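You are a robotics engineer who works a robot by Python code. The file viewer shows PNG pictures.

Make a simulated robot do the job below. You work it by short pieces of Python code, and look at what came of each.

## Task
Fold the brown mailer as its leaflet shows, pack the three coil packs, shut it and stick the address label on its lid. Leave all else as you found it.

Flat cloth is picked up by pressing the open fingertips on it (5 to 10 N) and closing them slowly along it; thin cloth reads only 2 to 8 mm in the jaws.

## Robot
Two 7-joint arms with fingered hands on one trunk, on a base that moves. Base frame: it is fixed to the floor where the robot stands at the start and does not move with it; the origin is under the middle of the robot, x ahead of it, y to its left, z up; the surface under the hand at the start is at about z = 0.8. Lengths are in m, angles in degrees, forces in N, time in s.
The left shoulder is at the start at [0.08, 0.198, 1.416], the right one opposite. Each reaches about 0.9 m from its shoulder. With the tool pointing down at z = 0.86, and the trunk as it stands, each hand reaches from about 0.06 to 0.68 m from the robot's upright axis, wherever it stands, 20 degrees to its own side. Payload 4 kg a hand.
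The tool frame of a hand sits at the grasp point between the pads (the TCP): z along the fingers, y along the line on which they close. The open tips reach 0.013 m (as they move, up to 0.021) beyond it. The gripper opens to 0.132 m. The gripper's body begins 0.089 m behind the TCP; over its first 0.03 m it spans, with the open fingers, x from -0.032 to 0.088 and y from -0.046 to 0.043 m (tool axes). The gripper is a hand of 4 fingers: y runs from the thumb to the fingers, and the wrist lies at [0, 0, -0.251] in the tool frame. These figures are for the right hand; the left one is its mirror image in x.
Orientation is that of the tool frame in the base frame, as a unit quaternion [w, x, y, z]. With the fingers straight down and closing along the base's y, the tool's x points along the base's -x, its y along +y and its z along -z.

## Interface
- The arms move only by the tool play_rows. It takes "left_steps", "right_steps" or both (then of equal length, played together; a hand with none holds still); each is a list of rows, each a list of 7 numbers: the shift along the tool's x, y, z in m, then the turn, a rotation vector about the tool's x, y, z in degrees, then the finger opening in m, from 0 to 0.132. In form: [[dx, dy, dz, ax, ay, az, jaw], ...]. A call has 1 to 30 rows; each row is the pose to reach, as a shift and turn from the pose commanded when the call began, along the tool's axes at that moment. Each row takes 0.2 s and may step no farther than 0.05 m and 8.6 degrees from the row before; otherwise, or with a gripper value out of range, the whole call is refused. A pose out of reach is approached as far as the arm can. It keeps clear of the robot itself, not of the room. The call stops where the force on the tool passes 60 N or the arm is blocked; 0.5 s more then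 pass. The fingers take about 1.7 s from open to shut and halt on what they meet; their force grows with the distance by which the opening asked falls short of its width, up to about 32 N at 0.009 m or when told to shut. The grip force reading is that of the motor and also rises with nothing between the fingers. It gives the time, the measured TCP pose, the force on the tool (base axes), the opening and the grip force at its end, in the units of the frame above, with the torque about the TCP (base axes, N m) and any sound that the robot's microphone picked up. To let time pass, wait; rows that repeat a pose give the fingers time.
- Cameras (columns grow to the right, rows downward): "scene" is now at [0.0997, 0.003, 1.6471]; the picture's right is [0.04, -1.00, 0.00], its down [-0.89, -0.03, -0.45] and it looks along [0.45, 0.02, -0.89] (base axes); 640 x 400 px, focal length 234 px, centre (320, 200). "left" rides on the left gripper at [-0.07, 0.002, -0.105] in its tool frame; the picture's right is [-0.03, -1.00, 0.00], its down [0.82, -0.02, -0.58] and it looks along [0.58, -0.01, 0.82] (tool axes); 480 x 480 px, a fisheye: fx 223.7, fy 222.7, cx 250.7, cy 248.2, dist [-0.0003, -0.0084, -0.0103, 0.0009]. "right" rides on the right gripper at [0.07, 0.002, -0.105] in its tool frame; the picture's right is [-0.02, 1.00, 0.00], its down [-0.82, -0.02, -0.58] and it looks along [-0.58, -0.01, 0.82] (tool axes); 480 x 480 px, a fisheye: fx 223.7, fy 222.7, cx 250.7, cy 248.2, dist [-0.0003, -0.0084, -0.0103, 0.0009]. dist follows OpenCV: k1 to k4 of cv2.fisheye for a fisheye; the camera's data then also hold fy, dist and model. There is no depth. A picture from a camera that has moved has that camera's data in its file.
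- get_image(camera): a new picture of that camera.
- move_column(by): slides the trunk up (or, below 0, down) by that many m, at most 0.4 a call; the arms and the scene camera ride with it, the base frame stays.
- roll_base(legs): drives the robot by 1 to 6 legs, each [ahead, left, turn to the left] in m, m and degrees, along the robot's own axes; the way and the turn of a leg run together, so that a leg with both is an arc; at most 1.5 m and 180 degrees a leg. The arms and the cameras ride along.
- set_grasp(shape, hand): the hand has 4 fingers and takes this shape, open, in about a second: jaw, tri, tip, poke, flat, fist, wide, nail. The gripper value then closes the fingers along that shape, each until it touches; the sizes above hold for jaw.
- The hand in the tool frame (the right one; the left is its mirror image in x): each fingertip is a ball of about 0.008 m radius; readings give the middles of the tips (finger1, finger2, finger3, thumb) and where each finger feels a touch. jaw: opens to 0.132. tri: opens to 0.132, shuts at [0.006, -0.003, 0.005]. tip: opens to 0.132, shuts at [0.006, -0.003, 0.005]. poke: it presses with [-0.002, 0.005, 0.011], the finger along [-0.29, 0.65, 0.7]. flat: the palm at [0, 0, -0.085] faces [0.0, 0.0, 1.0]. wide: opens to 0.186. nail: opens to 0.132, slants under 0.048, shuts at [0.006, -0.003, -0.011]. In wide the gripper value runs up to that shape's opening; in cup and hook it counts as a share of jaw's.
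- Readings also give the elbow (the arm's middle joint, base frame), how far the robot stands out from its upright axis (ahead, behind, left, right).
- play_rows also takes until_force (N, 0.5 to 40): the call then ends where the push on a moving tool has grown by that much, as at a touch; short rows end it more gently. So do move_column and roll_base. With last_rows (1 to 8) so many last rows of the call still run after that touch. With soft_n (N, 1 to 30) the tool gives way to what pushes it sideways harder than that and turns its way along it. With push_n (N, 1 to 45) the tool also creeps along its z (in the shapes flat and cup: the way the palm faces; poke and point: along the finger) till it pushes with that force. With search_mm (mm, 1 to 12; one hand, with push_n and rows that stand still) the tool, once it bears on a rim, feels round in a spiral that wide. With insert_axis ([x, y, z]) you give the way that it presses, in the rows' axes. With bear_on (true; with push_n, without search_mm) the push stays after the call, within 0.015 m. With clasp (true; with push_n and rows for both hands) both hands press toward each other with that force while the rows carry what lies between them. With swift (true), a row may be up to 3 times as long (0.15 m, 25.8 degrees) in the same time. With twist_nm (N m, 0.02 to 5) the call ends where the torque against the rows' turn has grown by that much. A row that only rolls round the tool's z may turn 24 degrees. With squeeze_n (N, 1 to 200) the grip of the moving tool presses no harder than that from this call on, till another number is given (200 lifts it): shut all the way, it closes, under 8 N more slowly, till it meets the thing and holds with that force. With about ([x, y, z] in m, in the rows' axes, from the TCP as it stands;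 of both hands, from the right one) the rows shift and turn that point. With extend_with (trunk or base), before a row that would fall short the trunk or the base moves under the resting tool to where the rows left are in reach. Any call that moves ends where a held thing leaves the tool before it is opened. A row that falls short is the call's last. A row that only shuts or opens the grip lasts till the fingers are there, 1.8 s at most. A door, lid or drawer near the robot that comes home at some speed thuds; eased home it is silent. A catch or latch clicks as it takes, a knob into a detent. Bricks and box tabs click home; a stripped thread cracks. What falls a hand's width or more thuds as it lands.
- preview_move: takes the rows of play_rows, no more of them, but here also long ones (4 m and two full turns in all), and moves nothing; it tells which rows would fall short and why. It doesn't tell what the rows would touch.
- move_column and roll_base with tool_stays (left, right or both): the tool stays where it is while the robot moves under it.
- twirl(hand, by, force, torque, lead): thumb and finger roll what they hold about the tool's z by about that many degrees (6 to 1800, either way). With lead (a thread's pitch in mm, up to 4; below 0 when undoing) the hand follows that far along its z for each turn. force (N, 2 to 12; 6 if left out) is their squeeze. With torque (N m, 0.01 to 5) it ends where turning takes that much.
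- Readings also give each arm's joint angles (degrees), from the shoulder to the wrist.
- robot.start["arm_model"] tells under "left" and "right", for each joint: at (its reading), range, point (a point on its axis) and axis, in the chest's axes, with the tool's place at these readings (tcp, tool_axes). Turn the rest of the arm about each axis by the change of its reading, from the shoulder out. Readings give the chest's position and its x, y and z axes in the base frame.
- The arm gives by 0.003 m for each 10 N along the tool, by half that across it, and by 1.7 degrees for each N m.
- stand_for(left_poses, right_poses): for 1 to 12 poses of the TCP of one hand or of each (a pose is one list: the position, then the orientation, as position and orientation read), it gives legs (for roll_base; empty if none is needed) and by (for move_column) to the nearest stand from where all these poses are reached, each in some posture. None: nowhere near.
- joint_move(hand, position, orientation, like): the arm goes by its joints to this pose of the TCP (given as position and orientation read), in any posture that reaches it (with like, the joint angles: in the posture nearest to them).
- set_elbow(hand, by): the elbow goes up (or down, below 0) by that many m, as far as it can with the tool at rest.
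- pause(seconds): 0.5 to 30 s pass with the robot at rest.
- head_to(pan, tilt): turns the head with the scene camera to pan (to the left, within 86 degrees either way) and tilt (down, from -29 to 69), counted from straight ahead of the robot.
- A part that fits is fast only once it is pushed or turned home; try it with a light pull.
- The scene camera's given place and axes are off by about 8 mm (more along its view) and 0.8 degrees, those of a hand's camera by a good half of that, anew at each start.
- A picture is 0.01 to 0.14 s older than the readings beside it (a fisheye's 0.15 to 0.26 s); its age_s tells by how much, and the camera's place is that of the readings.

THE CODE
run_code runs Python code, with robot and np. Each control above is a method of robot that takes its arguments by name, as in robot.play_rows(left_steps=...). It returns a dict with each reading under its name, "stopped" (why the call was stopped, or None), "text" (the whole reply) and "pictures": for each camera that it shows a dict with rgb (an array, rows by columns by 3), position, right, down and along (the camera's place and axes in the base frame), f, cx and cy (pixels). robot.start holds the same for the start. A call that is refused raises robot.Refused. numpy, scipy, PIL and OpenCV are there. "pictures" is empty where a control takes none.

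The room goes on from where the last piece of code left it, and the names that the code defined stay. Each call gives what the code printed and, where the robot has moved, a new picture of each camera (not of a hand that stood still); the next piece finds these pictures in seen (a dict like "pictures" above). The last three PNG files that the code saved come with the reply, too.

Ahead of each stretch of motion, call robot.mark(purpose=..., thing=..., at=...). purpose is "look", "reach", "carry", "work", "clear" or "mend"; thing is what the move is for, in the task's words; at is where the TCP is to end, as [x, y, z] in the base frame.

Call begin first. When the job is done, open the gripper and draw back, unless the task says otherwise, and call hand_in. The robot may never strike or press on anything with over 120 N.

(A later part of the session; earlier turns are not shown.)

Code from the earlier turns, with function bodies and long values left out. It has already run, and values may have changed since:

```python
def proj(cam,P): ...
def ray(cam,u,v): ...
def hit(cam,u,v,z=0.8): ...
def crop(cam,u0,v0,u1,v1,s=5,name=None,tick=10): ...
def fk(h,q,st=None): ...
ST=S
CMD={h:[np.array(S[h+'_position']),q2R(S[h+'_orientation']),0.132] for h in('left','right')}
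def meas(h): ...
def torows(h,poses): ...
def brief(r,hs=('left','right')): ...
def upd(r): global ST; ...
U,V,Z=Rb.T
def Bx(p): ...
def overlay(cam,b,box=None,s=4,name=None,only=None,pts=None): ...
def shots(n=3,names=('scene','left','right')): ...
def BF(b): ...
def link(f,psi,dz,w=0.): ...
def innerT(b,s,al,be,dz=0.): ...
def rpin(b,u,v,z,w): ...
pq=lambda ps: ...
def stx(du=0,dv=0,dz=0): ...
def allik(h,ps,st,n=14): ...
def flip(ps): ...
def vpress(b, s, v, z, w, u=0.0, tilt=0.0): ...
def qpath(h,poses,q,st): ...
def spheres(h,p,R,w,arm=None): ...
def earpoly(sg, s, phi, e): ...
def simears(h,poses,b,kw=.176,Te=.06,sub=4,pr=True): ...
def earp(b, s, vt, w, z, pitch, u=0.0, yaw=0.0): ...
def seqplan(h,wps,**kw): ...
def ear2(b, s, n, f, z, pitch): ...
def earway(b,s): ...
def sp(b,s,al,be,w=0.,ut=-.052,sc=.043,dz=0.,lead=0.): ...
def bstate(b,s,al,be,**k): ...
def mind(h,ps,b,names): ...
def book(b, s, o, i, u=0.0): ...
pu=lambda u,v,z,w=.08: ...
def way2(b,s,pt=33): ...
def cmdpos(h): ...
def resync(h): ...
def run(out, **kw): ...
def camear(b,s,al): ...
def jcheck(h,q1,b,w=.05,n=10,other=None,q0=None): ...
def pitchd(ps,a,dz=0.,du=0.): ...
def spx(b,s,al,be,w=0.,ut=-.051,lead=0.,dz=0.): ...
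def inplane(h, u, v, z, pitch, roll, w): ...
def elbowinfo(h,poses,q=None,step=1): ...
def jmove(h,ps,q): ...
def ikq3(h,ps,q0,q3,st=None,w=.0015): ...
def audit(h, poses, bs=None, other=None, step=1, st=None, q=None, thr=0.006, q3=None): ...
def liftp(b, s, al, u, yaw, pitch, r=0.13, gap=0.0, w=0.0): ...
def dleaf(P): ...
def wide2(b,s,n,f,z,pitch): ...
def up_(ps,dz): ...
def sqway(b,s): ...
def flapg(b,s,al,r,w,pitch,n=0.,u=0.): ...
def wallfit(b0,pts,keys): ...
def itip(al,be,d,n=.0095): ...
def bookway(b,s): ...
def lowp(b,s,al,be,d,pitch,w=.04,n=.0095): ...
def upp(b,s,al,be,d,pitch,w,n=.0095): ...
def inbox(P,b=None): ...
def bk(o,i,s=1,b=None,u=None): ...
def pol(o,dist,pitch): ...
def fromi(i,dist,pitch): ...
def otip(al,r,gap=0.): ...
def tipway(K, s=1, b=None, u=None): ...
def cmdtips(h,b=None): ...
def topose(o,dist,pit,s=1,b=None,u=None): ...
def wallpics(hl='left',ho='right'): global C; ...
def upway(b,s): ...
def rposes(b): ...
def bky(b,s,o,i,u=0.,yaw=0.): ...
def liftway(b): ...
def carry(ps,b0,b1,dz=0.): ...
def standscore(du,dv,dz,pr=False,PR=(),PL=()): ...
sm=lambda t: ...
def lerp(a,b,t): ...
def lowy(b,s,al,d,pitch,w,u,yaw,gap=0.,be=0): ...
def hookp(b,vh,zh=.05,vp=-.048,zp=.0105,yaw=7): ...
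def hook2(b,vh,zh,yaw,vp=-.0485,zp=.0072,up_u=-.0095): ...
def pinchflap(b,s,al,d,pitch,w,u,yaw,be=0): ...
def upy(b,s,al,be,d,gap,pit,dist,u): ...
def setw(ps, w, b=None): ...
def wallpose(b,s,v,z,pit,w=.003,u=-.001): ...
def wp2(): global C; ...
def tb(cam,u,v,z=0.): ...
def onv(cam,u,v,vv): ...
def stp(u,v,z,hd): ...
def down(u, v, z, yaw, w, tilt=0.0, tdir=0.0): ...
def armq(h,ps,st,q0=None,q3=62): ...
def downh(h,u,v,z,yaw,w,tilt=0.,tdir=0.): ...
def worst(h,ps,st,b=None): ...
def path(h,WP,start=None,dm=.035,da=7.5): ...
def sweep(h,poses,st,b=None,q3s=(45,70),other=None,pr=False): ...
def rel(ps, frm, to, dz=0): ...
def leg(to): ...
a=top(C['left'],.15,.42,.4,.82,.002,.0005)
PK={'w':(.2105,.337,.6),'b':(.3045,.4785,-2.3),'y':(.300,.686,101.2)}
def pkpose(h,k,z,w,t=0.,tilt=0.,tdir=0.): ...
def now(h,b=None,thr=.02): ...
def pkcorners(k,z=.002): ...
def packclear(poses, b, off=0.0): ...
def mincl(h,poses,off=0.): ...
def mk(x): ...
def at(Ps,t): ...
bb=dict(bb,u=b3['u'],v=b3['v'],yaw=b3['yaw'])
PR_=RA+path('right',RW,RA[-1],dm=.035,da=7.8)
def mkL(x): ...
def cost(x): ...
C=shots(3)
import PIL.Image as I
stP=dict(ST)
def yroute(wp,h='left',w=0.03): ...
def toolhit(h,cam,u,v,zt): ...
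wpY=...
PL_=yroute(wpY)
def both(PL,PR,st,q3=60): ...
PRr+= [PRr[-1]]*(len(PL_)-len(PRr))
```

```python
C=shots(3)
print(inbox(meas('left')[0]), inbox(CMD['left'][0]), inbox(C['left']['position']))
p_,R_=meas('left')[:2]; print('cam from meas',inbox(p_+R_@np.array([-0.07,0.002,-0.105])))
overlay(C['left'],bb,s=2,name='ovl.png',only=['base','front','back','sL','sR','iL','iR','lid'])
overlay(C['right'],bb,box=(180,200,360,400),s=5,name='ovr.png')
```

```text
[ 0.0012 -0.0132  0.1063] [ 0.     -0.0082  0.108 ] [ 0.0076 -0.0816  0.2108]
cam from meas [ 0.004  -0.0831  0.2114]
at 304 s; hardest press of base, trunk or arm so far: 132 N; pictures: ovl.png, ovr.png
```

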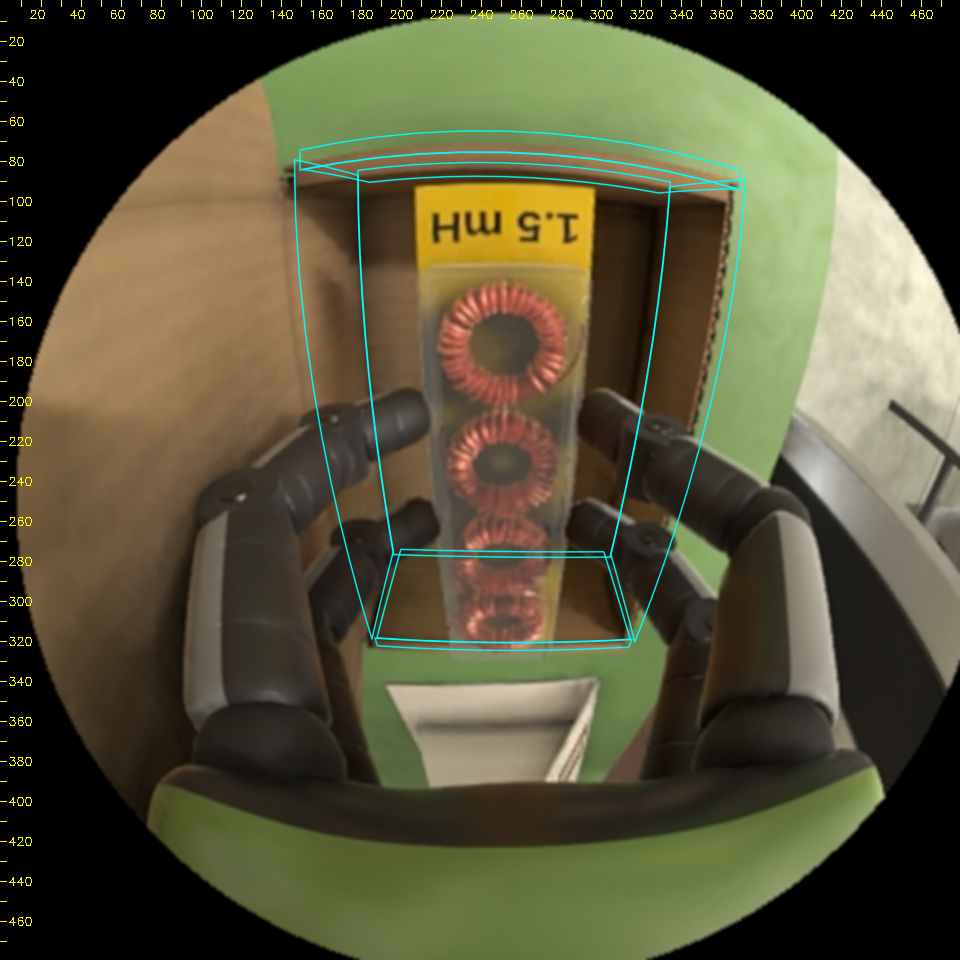

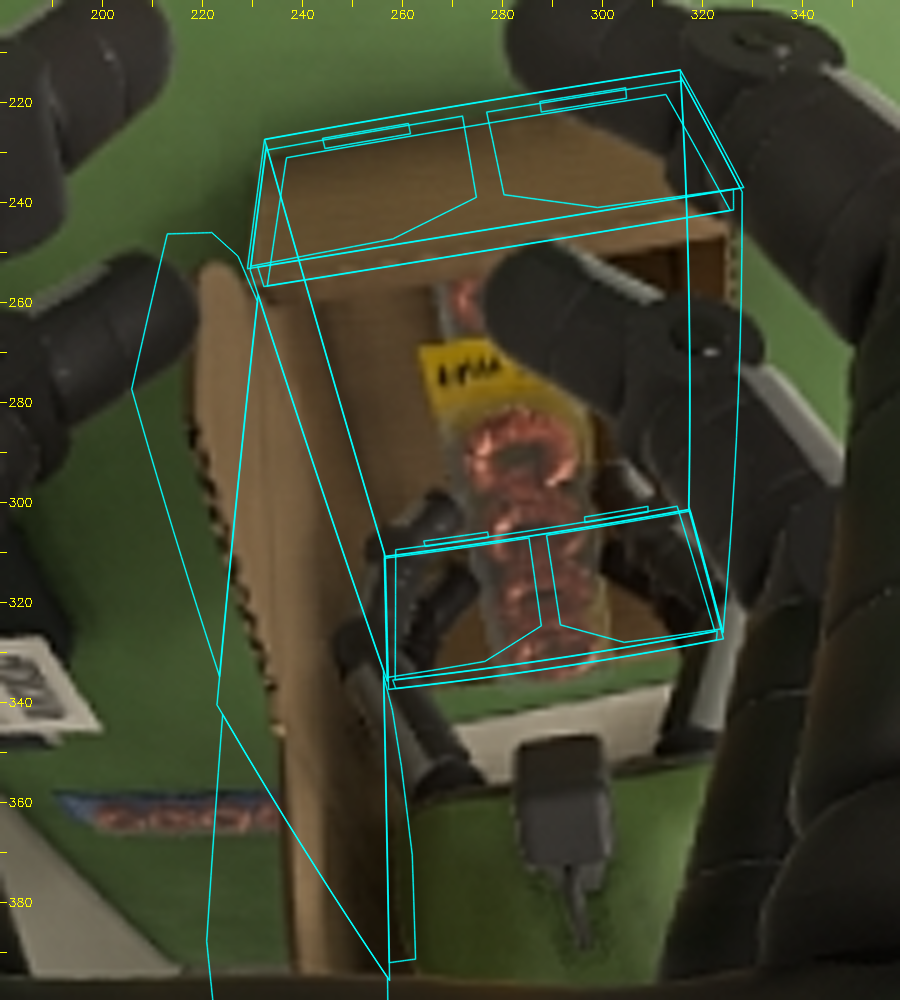

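```python
r=robot.pause(seconds=0.5); upd(r); brief(r)
C=shots(3)
print(inbox(meas('left')[0]), inbox(C['left']['position']))
crop(C['left'],130,55,380,135,s=5,name='c1.png')
```

```text
t 304.0 stopped: None
  left p [0.4411 0.0839 0.9065] err [ 2.1 -4.2 -1.5] 0.4 F [0.1, 0.1, -1.1] T [-0.03, -0.01, -0.01] w 0.0356 g 8.2 q [ -45.   14.   56.   16.   32. -103.   92.]
  right p [ 0.5092 -0.1172  1.0205] err [0.1 1.1 0.5] 0.3 F [-0.2, 0.7, -0.4] T [0.0, 0.01, 0.01] w 0.0349 g 0.0 q [  22.    3.   54.   59.   64. -153. -142.]
  * left_mean force [-0.12, -0.62, -0.84]
  * left_touch [[-0.0185, 0.0231, 0.0047], [0.0173, 0.0222, 0.0048], [0.0188, -0.0202, 0.0053], [-0.0174, -0.0187, 0.0052]]
  * right_mean force [0.1, -0.08, 0.11]
  * hardest press of base, trunk or arm so far 132 N
  * stops so far 4
[ 0.0011 -0.0127  0.1065] [ 0.0074 -0.081   0.211 ]
at 304 s; hardest press of base, trunk or arm so far: 132 N; pictures: scene, c1.png
```

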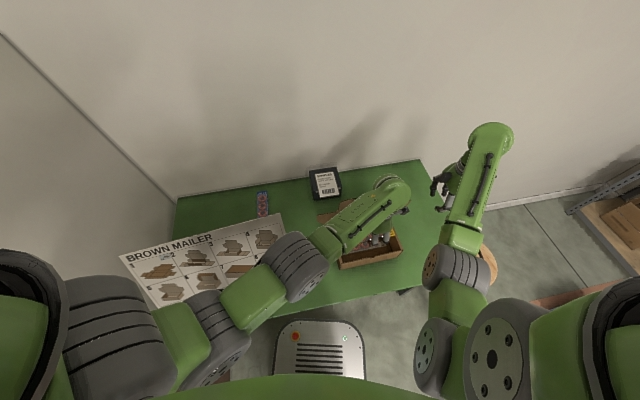

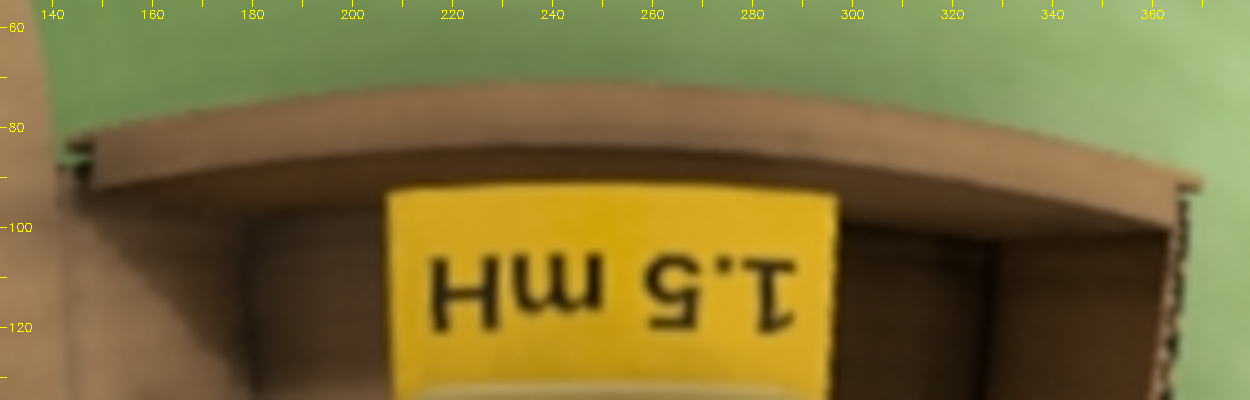

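```python
def inb(u,v,z,yaw,w,h='left'):
    F,R0=BF(bb); P=Bx(F+R0@np.array([u,v,0])); return downh(h,P[0],P[1],z,yaw+bb['yaw'],w)
Pd=path('left',[inb(0,-0.002,0.095,90,0.03),inb(0,-0.002,0.06,90,0.03),inb(0,-0.002,0.038,90,0.03)],dm=0.025)
print(inbox(Pd[-1][0]),len(Pd))
print(robot.preview_move(left_steps=torows('left',Pd+[inb(0,-0.002,0.025,90,0.03)]))['text'][:900])
a=fk('left',ST['left_joint angles'])[2]; print([Bx(x).round(3) for x in a], np.linalg.norm(a[1]-a[5]))
print(Bx(ST['chest position']))
```

```text
Traceback (most recent call last):
  File "code229", line 3, in <module>
    Pd=path('left',[inb(0,-0.002,0.095,90,0.03),inb(0,-0.002,0.06,90,0.03),inb(0,-0.002,0.038,90,0.03)],dm=0.025)
                    ~~~^^^^^^^^^^^^^^^^^^^^^^^^
  File "code229", line 2, in inb
    F,R0=BF(bb); P=Bx(F+R0@np.array([u,v,0])); return downh(h,P[0],P[1],z,yaw+bb['yaw'],w)
                      ~^~~~~~~~~~~~~~~~~~~~~
TypeError: unsupported operand type(s) for +: 'function' and 'float'
at 304 s; hardest press of base, trunk or arm so far: 132 N; pictures: none, as the robot has not moved
```

```python
def inb(u,v,z,yaw,w,h='left',b=None):
    b=b or bb; F,R0=BF(b); P=Bx(F(u,v,0)); return downh(h,P[0],P[1],z,yaw+b['yaw'],w)
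Pd=path('left',[inb(0,-0.002,0.095,90,0.03),inb(0,-0.002,0.06,90,0.03),inb(0,-0.002,0.038,90,0.03)],dm=0.025)
print(inbox(Pd[-1][0]),len(Pd))
print(robot.preview_move(left_steps=torows('left',Pd+[inb(0,-0.002,0.025,90,0.03)]))['text'][:900])
a=fk('left',ST['left_joint angles'])[2]; print([Bx(x).round(3) for x in a], np.linalg.norm(a[1]-a[5]))
print(Bx(ST['chest position']))
```

```text
[-0.    -0.002  0.038] 3
every row is in reach
left fingertips at the last pose, as now bent (base frame): [[0.471, 0.082, 0.822], [0.462, 0.117, 0.822], [0.411, 0.104, 0.822], [0.42, 0.069, 0.822]]
[array([-0.199,  0.542,  0.709]), array([-0.199,  0.542,  0.609]), array([-0.179,  0.509,  0.445]), array([-0.093,  0.362,  0.42 ]), array([-0.045,  0.281,  0.376]), array([0.06 , 0.103, 0.358]), array([0.06 , 0.103, 0.288])] 0.5679412991938907
[-0.323   0.3703  0.6083]
at 304 s; hardest press of base, trunk or arm so far: 132 N; pictures: scene
```

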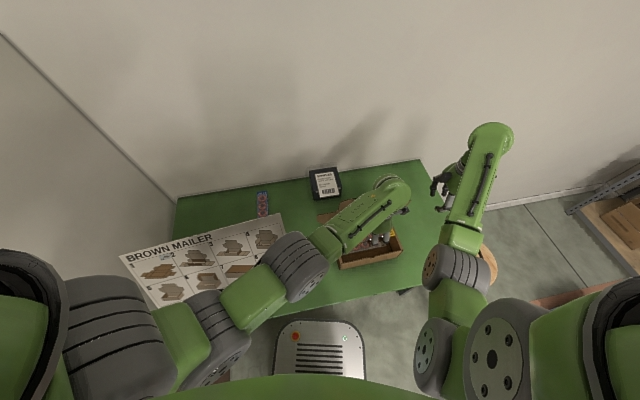

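```python
Pd2=Pd+[inb(0,-0.002,0.031,90,0.03),inb(0,-0.002,0.025,90,0.03)]
robot.mark(purpose='carry',thing='coil pack (yellow) into the mailer',at=[float(x) for x in inb(0,-0.002,0.029,90,0.03)[0]])
r=run({'left':Pd2},until_force=2.5,squeeze_n=9)
print(inbox(meas('left')[0]))
```

```text
!! stopped in row 5 (left hand): the force on the tool changed by as much as was asked; the commanded pose now lies on the row's line, as far along as the tool got
t 308.0 stopped: stopped in row 5 (left hand): the force on the tool changed by as much as was asked; the commanded pose now lies on the row's line, as far along as the tool got
  left p [0.4409 0.0903 0.8305] err [ 1.  -2.3 -2.5] 0.0 F [0.5, 0.1, 0.3] T [0.03, -0.02, -0.01] w 0.0356 g 9.0 q [-45.  20.  40.  15.  26. -89.  86.]
  * left_touch [[-0.0179, 0.0231, 0.0049], [0.0184, 0.0222, 0.0046], [0.0186, -0.0195, 0.0051], [-0.018, -0.0184, 0.0057]]
  * left joints allow a turn about the tool's z of [260.0, -80.0]
  * hardest press of base, trunk or arm so far 132 N
  * stops so far 4
  * stopped in row 5 (left hand) the force on the tool changed by as much as was asked; the commanded pose now lies on the row's line, as far along as the tool got
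[ 0.0025 -0.0065  0.0305]
at 308 s; hardest press of base, trunk or arm so far: 132 N; pictures: scene, left
```

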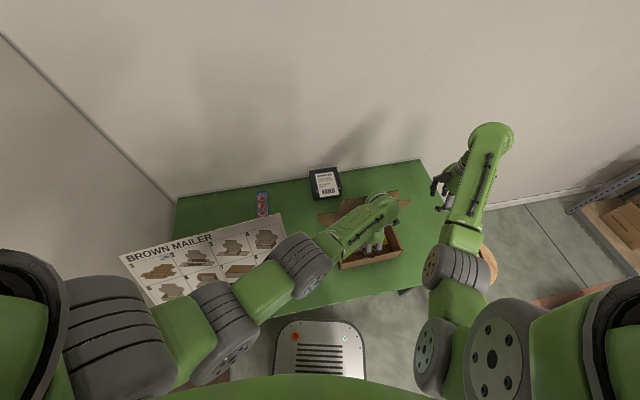

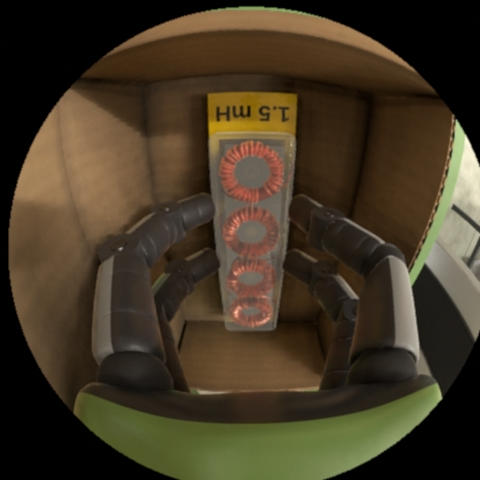

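```python
p0,R0_,_=CMD['left']
print(inbox(p0))
wp=[(p0+Z*0.002,R0_,0.047),inb(0,-0.002,0.108,90,0.047),downh('left',0.056,0.17,0.13,90,0.047),downh('left',0.052,0.245,0.17,80,0.047),downh('left',0.06,0.285,0.21,40,0.047),downh('left',0.128,0.30,0.222,8,0.047),downh('left',0.20,0.315,0.21,0,0.05),downh('left',0.275,0.41,0.15,-2,0.06),pkpose('left','b',0.075,0.064)]
PB_=[(p0,R0_,0.047)]+path('left',wp,start=(p0,R0_,0.047))
print(len(PB_))
sweep('left',PB_+[pkpose('left','b',0.04,0.064),pkpose('left','b',0.0145,0.064)],stP,bb,q3s=(25,45,70))
```

```text
[ 0.0021 -0.004   0.033 ]
26
q3 25: q1 -44..6 q2>=-20 q6>=-163 q7 -58..115 e0.0 leaf 22@15 {'front/mid': (5, 0), 'back/mid': (1, 0), 'lid/mid': (1, 0), 'dL/mid': (7, 5), 'leaflet/mid': (23, 15), 'table/tip': (1, 27)}
q3 45: q1 -44..6 q2>=-20 q6>=-163 q7 -62..103 e0.0 leaf 22@15 {'front/mid': (5, 0), 'back/mid': (1, 0), 'lid/mid': (1, 0), 'dL/mid': (7, 5), 'leaflet/mid': (23, 15), 'table/tip': (1, 27)}
q3 70: q1 -44..6 q2>=-25 q6>=-155 q7 -62..93 e0.0 leaf 22@15 {'front/mid': (5, 0), 'back/mid': (1, 0), 'lid/mid': (1, 0), 'dL/mid': (7, 5), 'leaflet/mid': (23, 15), 'table/tip': (1, 27)}
at 308 s; hardest press of base, trunk or arm so far: 132 N; pictures: none, as the robot has not moved
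```

```python
s0=(p0-U*0.001,R0_,0.046)
wp=[(p0+Z*0.003-U*0.0015,R0_,0.046),inb(-0.003,-0.002,0.10,90,0.046),downh('left',0.046,0.17,0.13,90,0.046),downh('left',0.044,0.245,0.17,80,0.046),downh('left',0.058,0.285,0.21,40,0.046),downh('left',0.128,0.298,0.222,8,0.046),downh('left',0.20,0.313,0.21,0,0.05),downh('left',0.275,0.41,0.15,-2,0.06),pkpose('left','b',0.075,0.064)]
PB_=[s0]+path('left',wp,start=s0)
print(len(PB_))
sweep('left',PB_,stP,bb,q3s=(45,))
robot.mark(purpose='reach',thing='coil pack (blue)',at=[float(x) for x in PB_[-1][0]])
r=run({'left':PB_},squeeze_n=9)
now('left',bb)
```

```text
26
q3 45: q1 -45..6 q2>=-21 q6>=-163 q7 -53..105 e0.0 leaf 24@15 {'front/mid': (4, 0), 'back/mid': (2, 0), 'lid/mid': (2, 0), 'leaflet/mid': (24, 15)}
t 314.4 stopped: None
  left p [0.5894 0.5038 0.8744] err [-0.6 -2.6 -0.6] 0.3 F [-0.6, 0.2, 0.4] T [-0.06, 0.02, -0.01] w 0.0631 g 0.1 q [   6.   16.   33.   41.   36. -110.  -49.]
  * left joints allow a turn about the tool's z of [120.0, -230.0]
  * hardest press of base, trunk or arm so far 132 N
  * stops so far 4
left leaf 0.040 [] chest [-0.321  0.371  0.605]
at 314 s; hardest press of base, trunk or arm so far: 132 N; pictures: scene, left
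```

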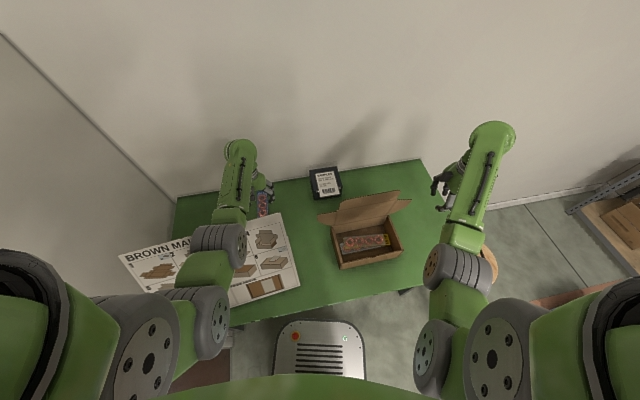

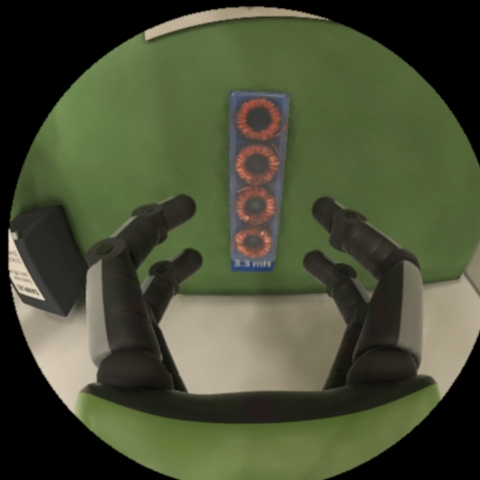

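```python
C=shots(3); Cb=C
for uv,z in [((230,91),.008),((289,93),.008),((231.5,271),.001),((274.5,271),.001)]:
    print(toolhit('left',C['left'],*uv,0.0744-z).round(4), np.round(tb(C['left'],*uv,z),4))
# forearm room at grasp
q=np.array(ST['left_joint angles'],float)
for q3 in (15,22,30):
    ps=pkpose('left','b',0.0145,0.064); qq,e=ikq3('left',ps,q,q3,ST); arm=fk('left',qq,ST)[2]
    P_,r_,nm=spheres('left',*ps,arm); d=dleaf(P_)-r_
    print(q3,qq.round(),round(e,2),d.min().round(3),nm[int(d.argmin())],[Bx(x).round(3).tolist() for x in arm[2:6]])
crop(C['scene'],295,155,425,280,s=7,name='c1.png')
crop(C['left'],0,190,110,330,s=6,name='c2.png')
```

```text
[-0.0861  0.0195  0.0664] [0.217 0.46  0.008]
[-0.0863 -0.0226  0.0664] [0.218 0.502 0.008]
[0.0854 0.0211 0.0734] [0.388 0.452 0.001]
[ 0.0846 -0.0243  0.0734] [0.389 0.497 0.001]
15 [  7.  26.  15.  40.  29. -97. -55.] 0.0 0.012 fore [[-0.124, 0.534, 0.454], [0.012, 0.516, 0.35], [0.101, 0.505, 0.299], [0.305, 0.478, 0.266]]
22 [  7.  24.  22.  33.  28. -94. -57.] 0.0 0.018 fore [[-0.13, 0.535, 0.451], [0.014, 0.516, 0.36], [0.103, 0.505, 0.306], [0.305, 0.478, 0.266]]
30 [  7.  22.  30.  24.  27. -91. -58.] 0.0 0.029 fore [[-0.134, 0.535, 0.45], [0.02, 0.515, 0.375], [0.105, 0.504, 0.316], [0.305, 0.478, 0.266]]
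at 314 s; hardest press of base, trunk or arm so far: 132 N; pictures: c1.png, c2.png
```

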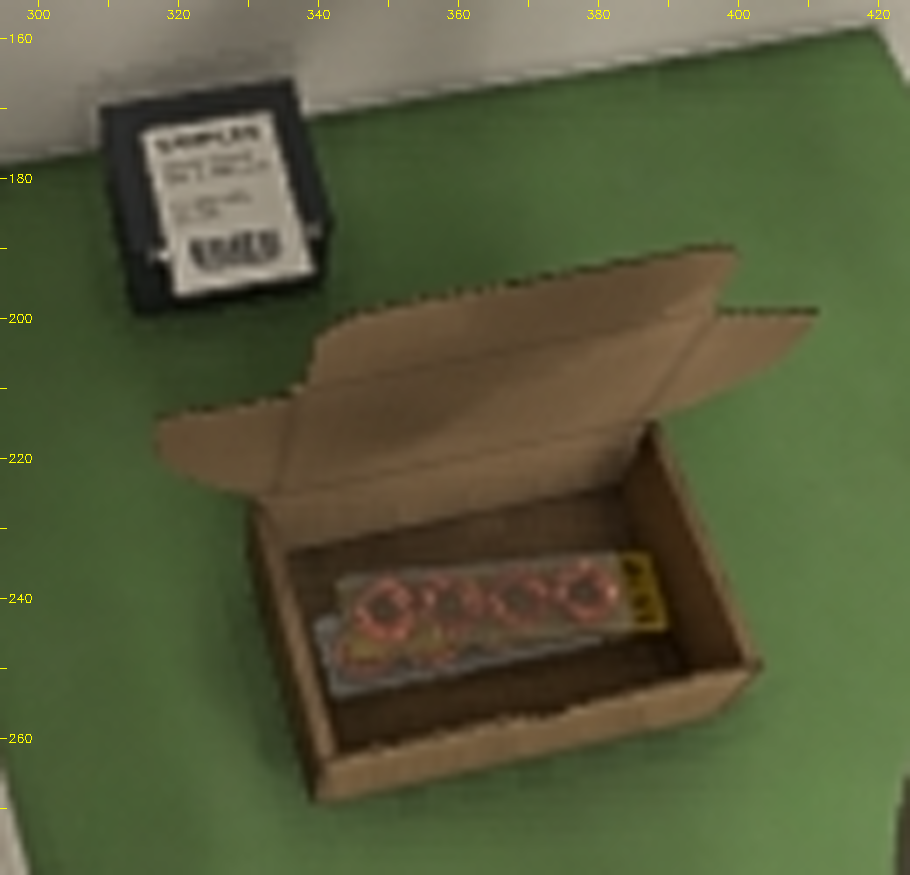

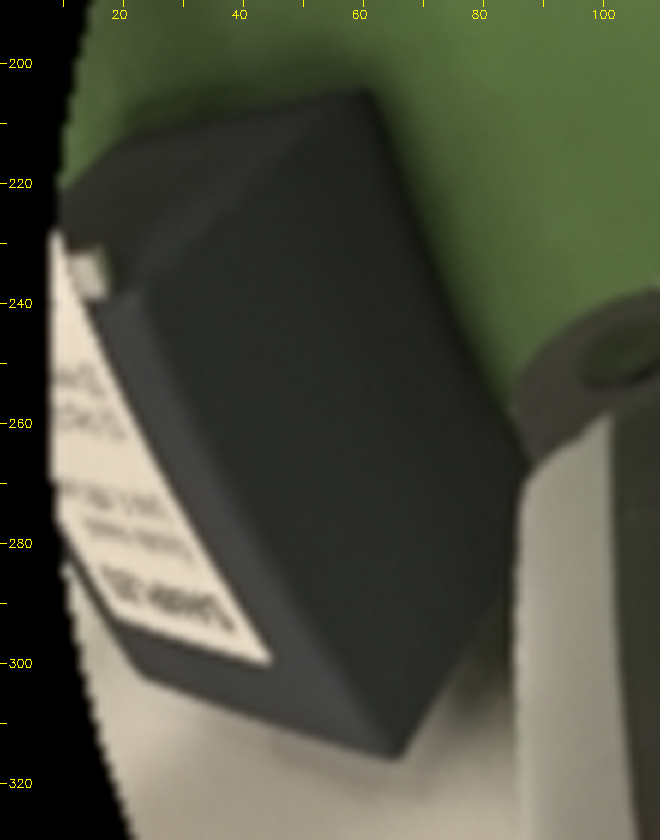

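```python
PK['b']=(0.3035,0.4815,-2.3)
g=pkpose('left','b',0.015,0.064)
Pg=path('left',[pkpose('left','b',0.04,0.064),g],dm=0.02)
robot.mark(purpose='reach',thing='coil pack (blue)',at=[float(x) for x in g[0]])
r=run({'left':Pg+[g]},squeeze_n=9)
now('left',bb)
print(Bx(meas('left')[0]))
```

```text
t 315.7 stopped: None
  left p [0.5904 0.5094 0.8139] err [ 2.1  0.4 -1.1] 0.3 F [-1.6, -0.8, 2.8] T [-0.03, 0.02, -0.01] w 0.0631 g 0.1 q [  7.  24.  21.  35.  29. -95. -56.]
  * left_touch [[-0.0191, 0.041, 0.0138], None, [0.0187, -0.0414, 0.0138], None]
  * left joints allow a turn about the tool's z of [110.0, -230.0]
  * the left forearm leant on something, up to 7 N 
  * hardest press of base, trunk or arm so far 132 N
  * stops so far 4
left leaf 0.016 ['table/tip 0', 'leaflet/fore 16'] chest [-0.322  0.371  0.605]
[0.3056 0.4814 0.0139]
at 316 s; hardest press of base, trunk or arm so far: 132 N; pictures: scene, left
```

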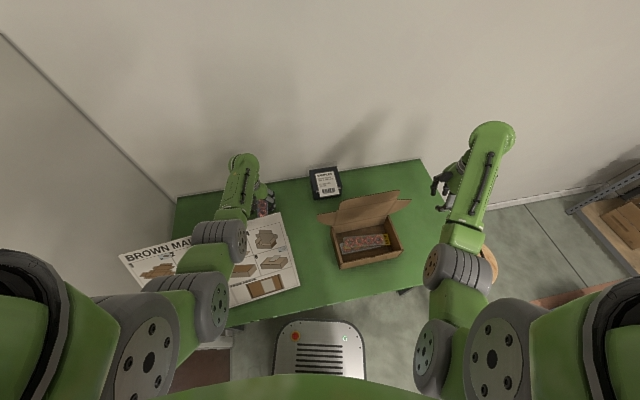

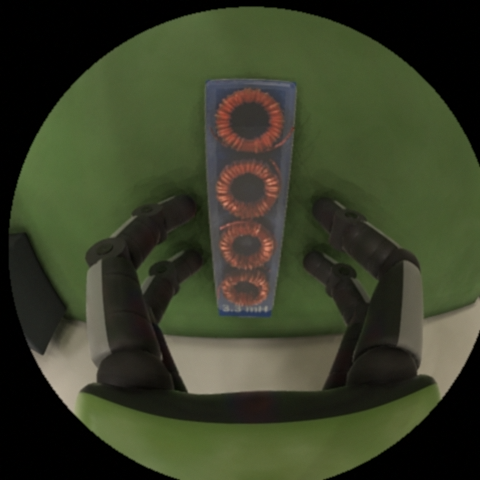

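```python
C=shots(3)
a=np.asarray(Cb['scene']['rgb'],float)[200:330,105:315]; b_=np.asarray(C['scene']['rgb'],float)[200:330,105:315]
im=np.vstack([a,b_]).astype('uint8'); I.fromarray(im).resize((210*5,260*5),I.LANCZOS).save('c1.png')
print(Cb['scene']['position'],C['scene']['position'])
```

```text
[0.1158 0.257  1.6463] [0.1149 0.2563 1.6465]
at 316 s; hardest press of base, trunk or arm so far: 132 N; pictures: c1.png
```

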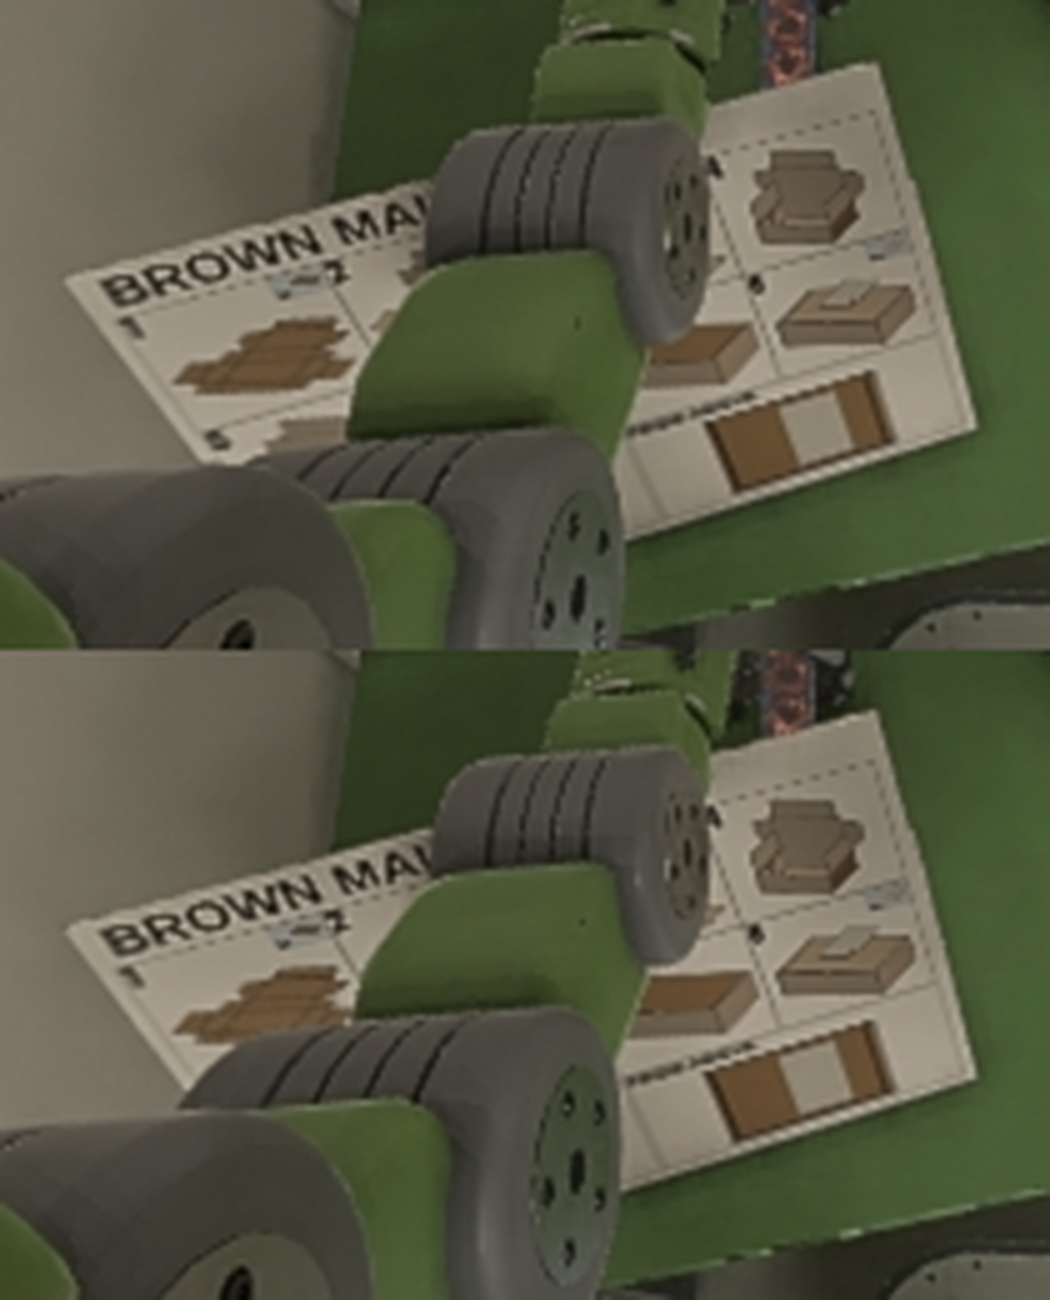

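```python
g2=pkpose('left','b',0.0158,0.064,); 
g2=(g2[0]-V*0.002,g2[1],0.064)
cl=[(g2[0],g2[1],w) for w in (0.052,0.041,0.03,0.03)]
robot.mark(purpose='reach',thing='coil pack (blue)',at=[float(x) for x in g2[0]])
r=run({'left':cl},squeeze_n=9)
```

```text
t 317.0 stopped: None
  left p [0.5887 0.5093 0.815 ] err [-0.1  2.2 -0.8] 0.3 F [0.2, 0.9, 0.9] T [-0.02, -0.04, 0.02] w 0.0404 g 8.8 q [  7.  24.  21.  35.  29. -95. -56.]
  * left_mean force [0.18, 0.2, 0.02]
  * left_touch [[-0.0176, 0.0208, 0.0036], [0.0189, 0.0211, 0.0041], [0.0176, -0.0201, 0.0045], [-0.018, -0.0208, 0.0049]]
  * right_mean force [0.19, 0.11, -0.04]
  * left joints allow a turn about the tool's z of [110.0, -230.0]
  * the left forearm leant on something, up to 8 N 
  * hardest press of base, trunk or arm so far 132 N
  * stops so far 4
at 317 s; hardest press of base, trunk or arm so far: 132 N; pictures: scene, left
```

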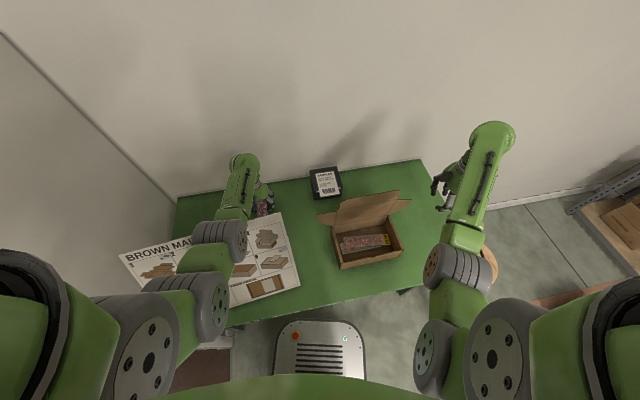

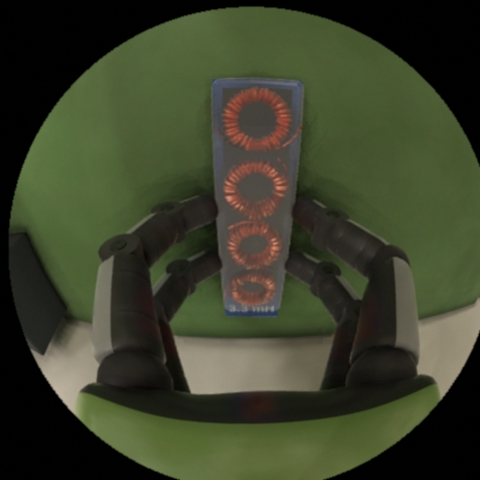

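```python
C=shots(3)
for uv,z in [((343,236.5),.02),((387.5,233),.015),((389.5,244),.015),((344,247),.02),((340,243),.008),((342,254),.008)]:
    print(inbox(hit(C['scene'],*uv,0.8+z)).round(3))
overlay(C['scene'],bb,box=(305,175,425,280),s=8,name='c1.png')
overlay(C['right'],bb,box=(180,200,360,400),s=5,name='c2.png')
for uv,z in [((212,79),.008),((303,82),.008),((226,315),.001),((278,316),.001)]:
    print(toolhit('left',C['left'],*uv,0.015-z).round(4))
wpB=[pkpose('left','b',0.06,0.03),downh('left',0.28,0.42,0.15,-2,0.03),downh('left',0.205,0.315,0.212,1,0.03)]+[downh('left',*x,0.03) for x in [(0.128,0.30,0.228,8),(0.05,0.275,0.218,45),(0.046,0.245,0.17,90),(0.052,0.17,0.13,90.6)]]+[inb(-0.002,0.002,0.108,90,0.03)]
PC_=path('left',wpB); print(len(PC_),packclear(PC_,bb,0.0)); sweep('left',PC_,stP,bb,q3s=(45,))
```

```text
[0.043 0.071 0.02 ]
[ 0.022 -0.101  0.015]
[-0.021 -0.092  0.015]
[0.002 0.078 0.02 ]
[0.025 0.087 0.008]
[-0.018  0.09   0.008]
[-0.0856  0.0238  0.007 ]
[-0.0856 -0.0176  0.007 ]
[0.0829 0.0237 0.014 ]
[ 0.0839 -0.0204  0.014 ]
26 {'wall': (27, 0), 'dL': (23, 8), 'sL': (24, 25), 'iL': (24, 25), 'sR': (26, 25), 'iR': (26, 25)}
q3 45: q1 -44..7 q2>=-22 q6>=-163 q7 -57..114 e0.0 leaf 29@9 {}
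at 317 s; hardest press of base, trunk or arm so far: 132 N; pictures: c1.png, c2.png
```

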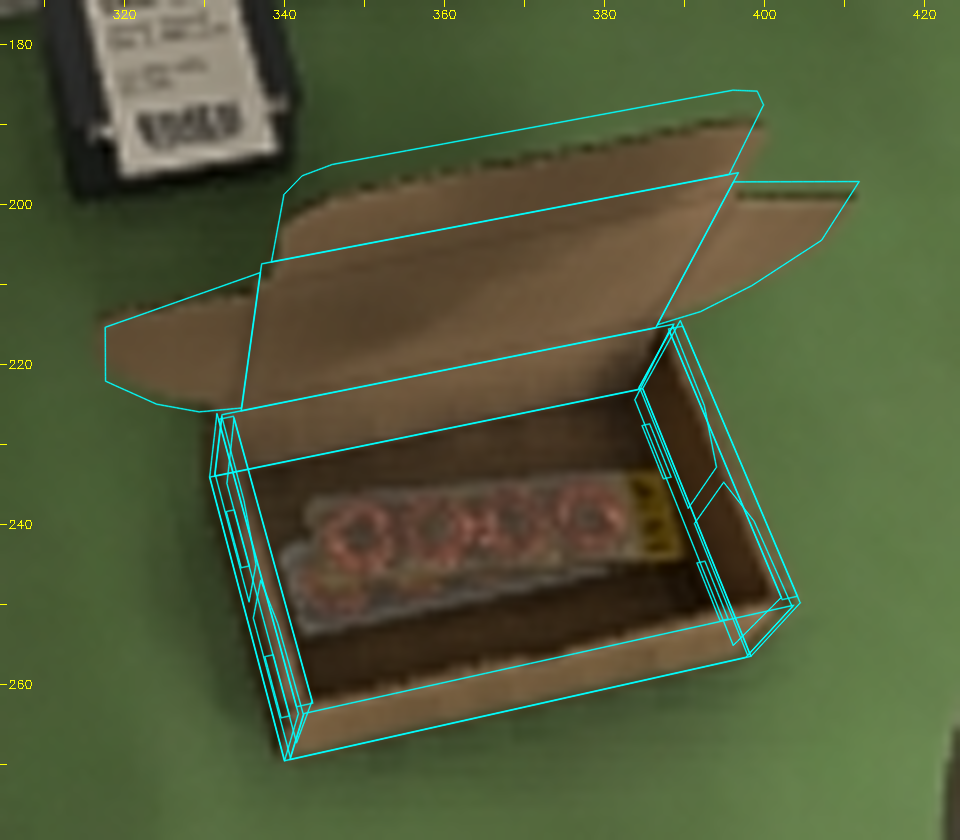

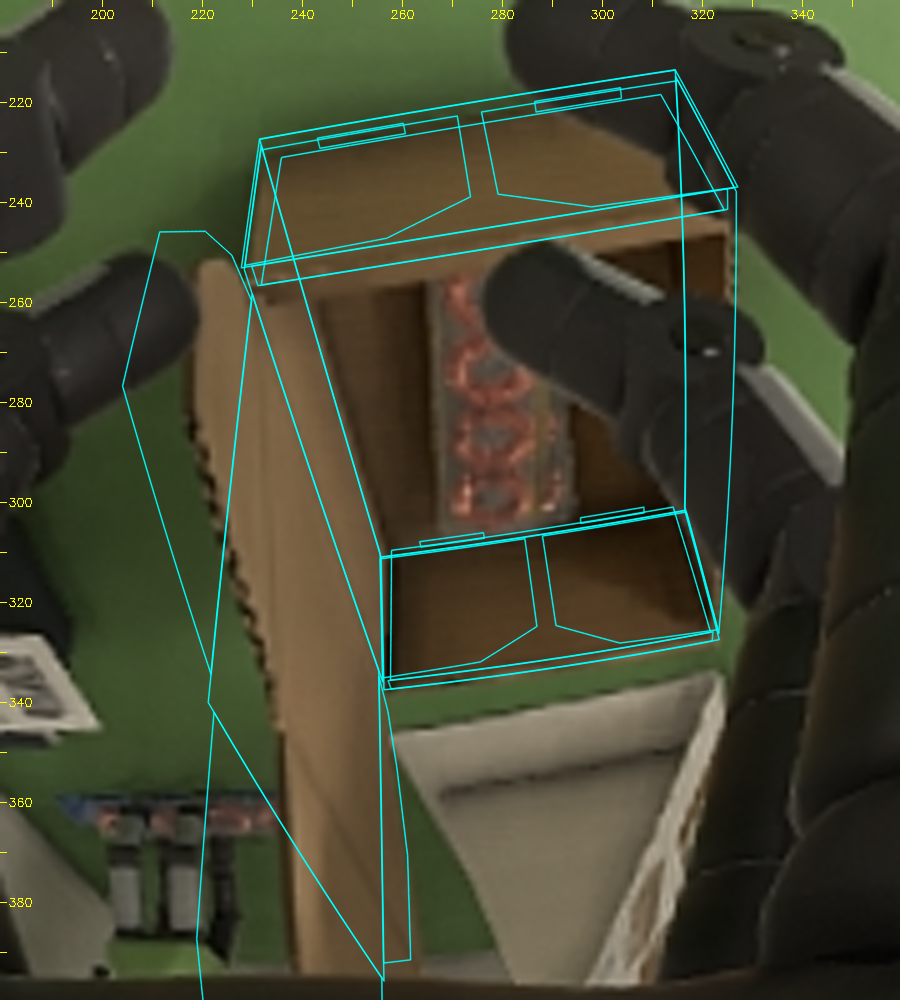

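```python
robot.mark(purpose='carry',thing='coil pack (blue) to the mailer',at=[float(x) for x in PC_[-1][0]])
r=run({'left':PC_+[PC_[-1]]},squeeze_n=9)
print(inbox(meas('left')[0]))
```

```text
t 323.6 stopped: None
  left p [0.4354 0.0961 0.9086] err [ 0.9 -1.3  0.6] 0.2 F [0.1, -0.6, -0.7] T [0.0, 0.01, 0.01] w 0.0402 g 9.5 q [ -45.    8.   60.   20.   34. -106.   93.]
  * left_touch [[-0.0176, 0.0212, 0.004], [0.0182, 0.0204, 0.0044], [0.0189, -0.0207, 0.0046], [-0.0178, -0.0207, 0.0049]]
  * left joints allow a turn about the tool's z of [270.0, -80.0]
  * the left forearm leant on something, up to 8 N 
  * hardest press of base, trunk or arm so far 132 N
  * stops so far 4
[-0.0015  0.0005  0.1086]
at 324 s; hardest press of base, trunk or arm so far: 132 N; pictures: scene, left
```

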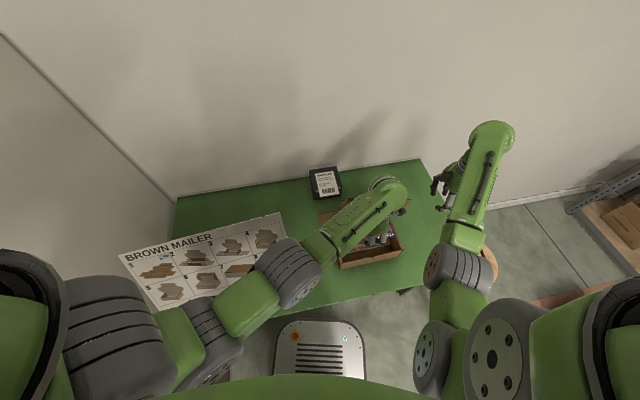

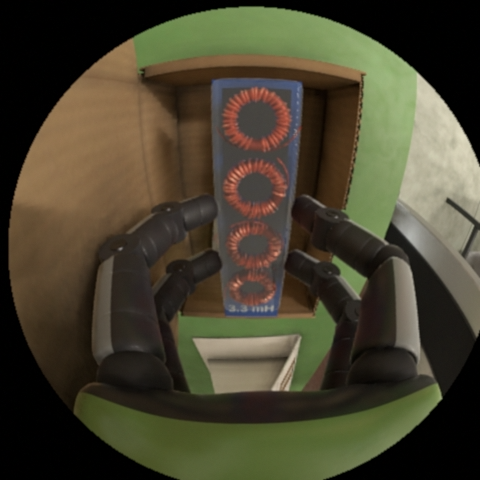

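```python
cam=dict(Cb['scene']); a=np.asarray(cam['rgb'],float); cam['rgb']=np.clip((a/110.)**0.8*230,0,255).astype('uint8')
crop(cam,370,212,410,262,s=20,name='c1.png',tick=5)
F,R0b=BF(bb)
for v in (-0.1035,-0.0995,-0.0955):
    print(v,[np.round(proj(cam,F(u,v,z)),1).tolist() for u,z in ((0.068,0.003),(-0.068,0.003),(0.022,0.015),(-0.021,0.015),(0.068,0.075),(-0.068,0.075))])
C=shots(3); overlay(C['left'],bb,s=2,name='c2.png',only=['base','front','back','sL','sR','iL','iR','lid'])
```

```text
-0.1035 [[383.1, 223.8], [396.1, 256.5], [388.0, 233.1], [392.2, 243.5], [387.6, 215.4], [402.0, 249.8]]
-0.0995 [[382.1, 224.0], [395.1, 256.7], [387.1, 233.3], [391.2, 243.7], [386.6, 215.6], [401.0, 250.1]]
-0.0955 [[381.2, 224.2], [394.1, 256.9], [386.1, 233.5], [390.2, 243.9], [385.6, 215.8], [399.9, 250.3]]
at 324 s; hardest press of base, trunk or arm so far: 132 N; pictures: c1.png, c2.png
```

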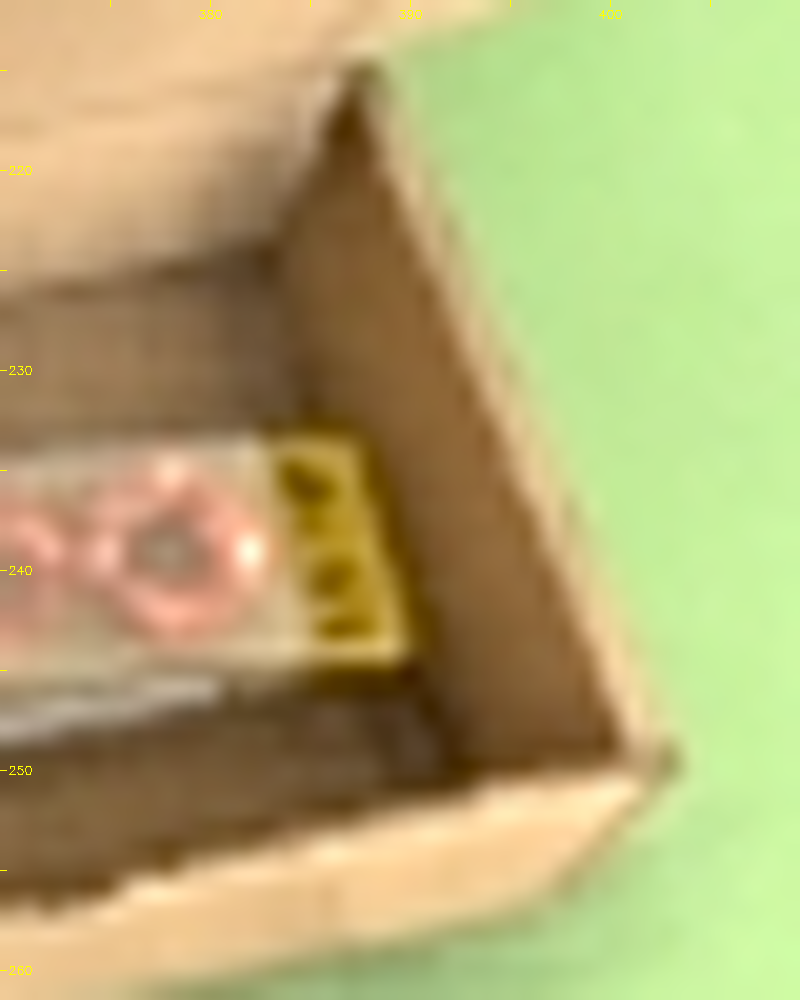

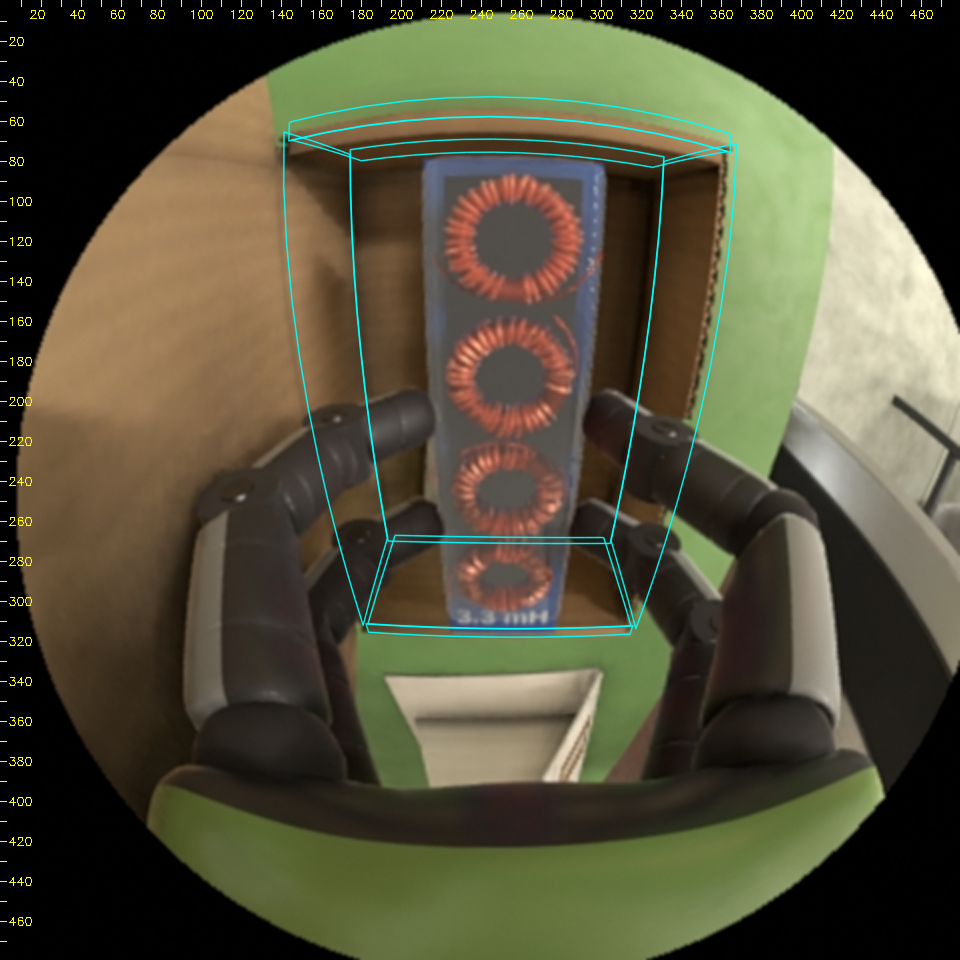

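```python
Pd=path('left',[inb(0.0,0.007,0.09,90,0.03),inb(0.001,0.007,0.05,90,0.03)],dm=0.025)+[inb(0.001,0.007,0.044,90,0.03),inb(0.001,0.007,0.037,90,0.03)]
robot.mark(purpose='carry',thing='coil pack (blue) into the mailer',at=[float(x) for x in inb(0.001,0.005,0.042,90,0.03)[0]])
r=run({'left':Pd},until_force=2.0,squeeze_n=9)
print(inbox(meas('left')[0]),inbox(CMD['left'][0]))
C=shots(3); crop(C['left'],170,30,340,130,s=7,name='c1.png')
```

```text
!! stopped in row 5 (left hand): the force on the tool changed by as much as was asked; the commanded pose now lies on the row's line, as far along as the tool got
t 327.0 stopped: stopped in row 5 (left hand): the force on the tool changed by as much as was asked; the commanded pose now lies on the row's line, as far along as the tool got
  left p [0.4367 0.1037 0.8422] err [ 0.5  0.4 -1.6] 0.0 F [-0.1, -0.3, 0.3] T [0.01, -0.02, 0.01] w 0.0402 g 9.0 q [-44.  12.  48.  19.  28. -94.  87.]
  * left_touch [[-0.0183, 0.0208, 0.0039], [0.0172, 0.0204, 0.0046], [0.0174, -0.0217, 0.0037], [-0.0178, -0.0204, 0.0049]]
  * left joints allow a turn about the tool's z of [260.0, -80.0]
  * hardest press of base, trunk or arm so far 132 N
  * stops so far 4
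  * stopped in row 5 (left hand) the force on the tool changed by as much as was asked; the commanded pose now lies on the row's line, as far along as the tool got
[0.0017 0.0075 0.0422] [0.0011 0.0073 0.0438]
at 327 s; hardest press of base, trunk or arm so far: 132 N; pictures: scene, left, c1.png
```

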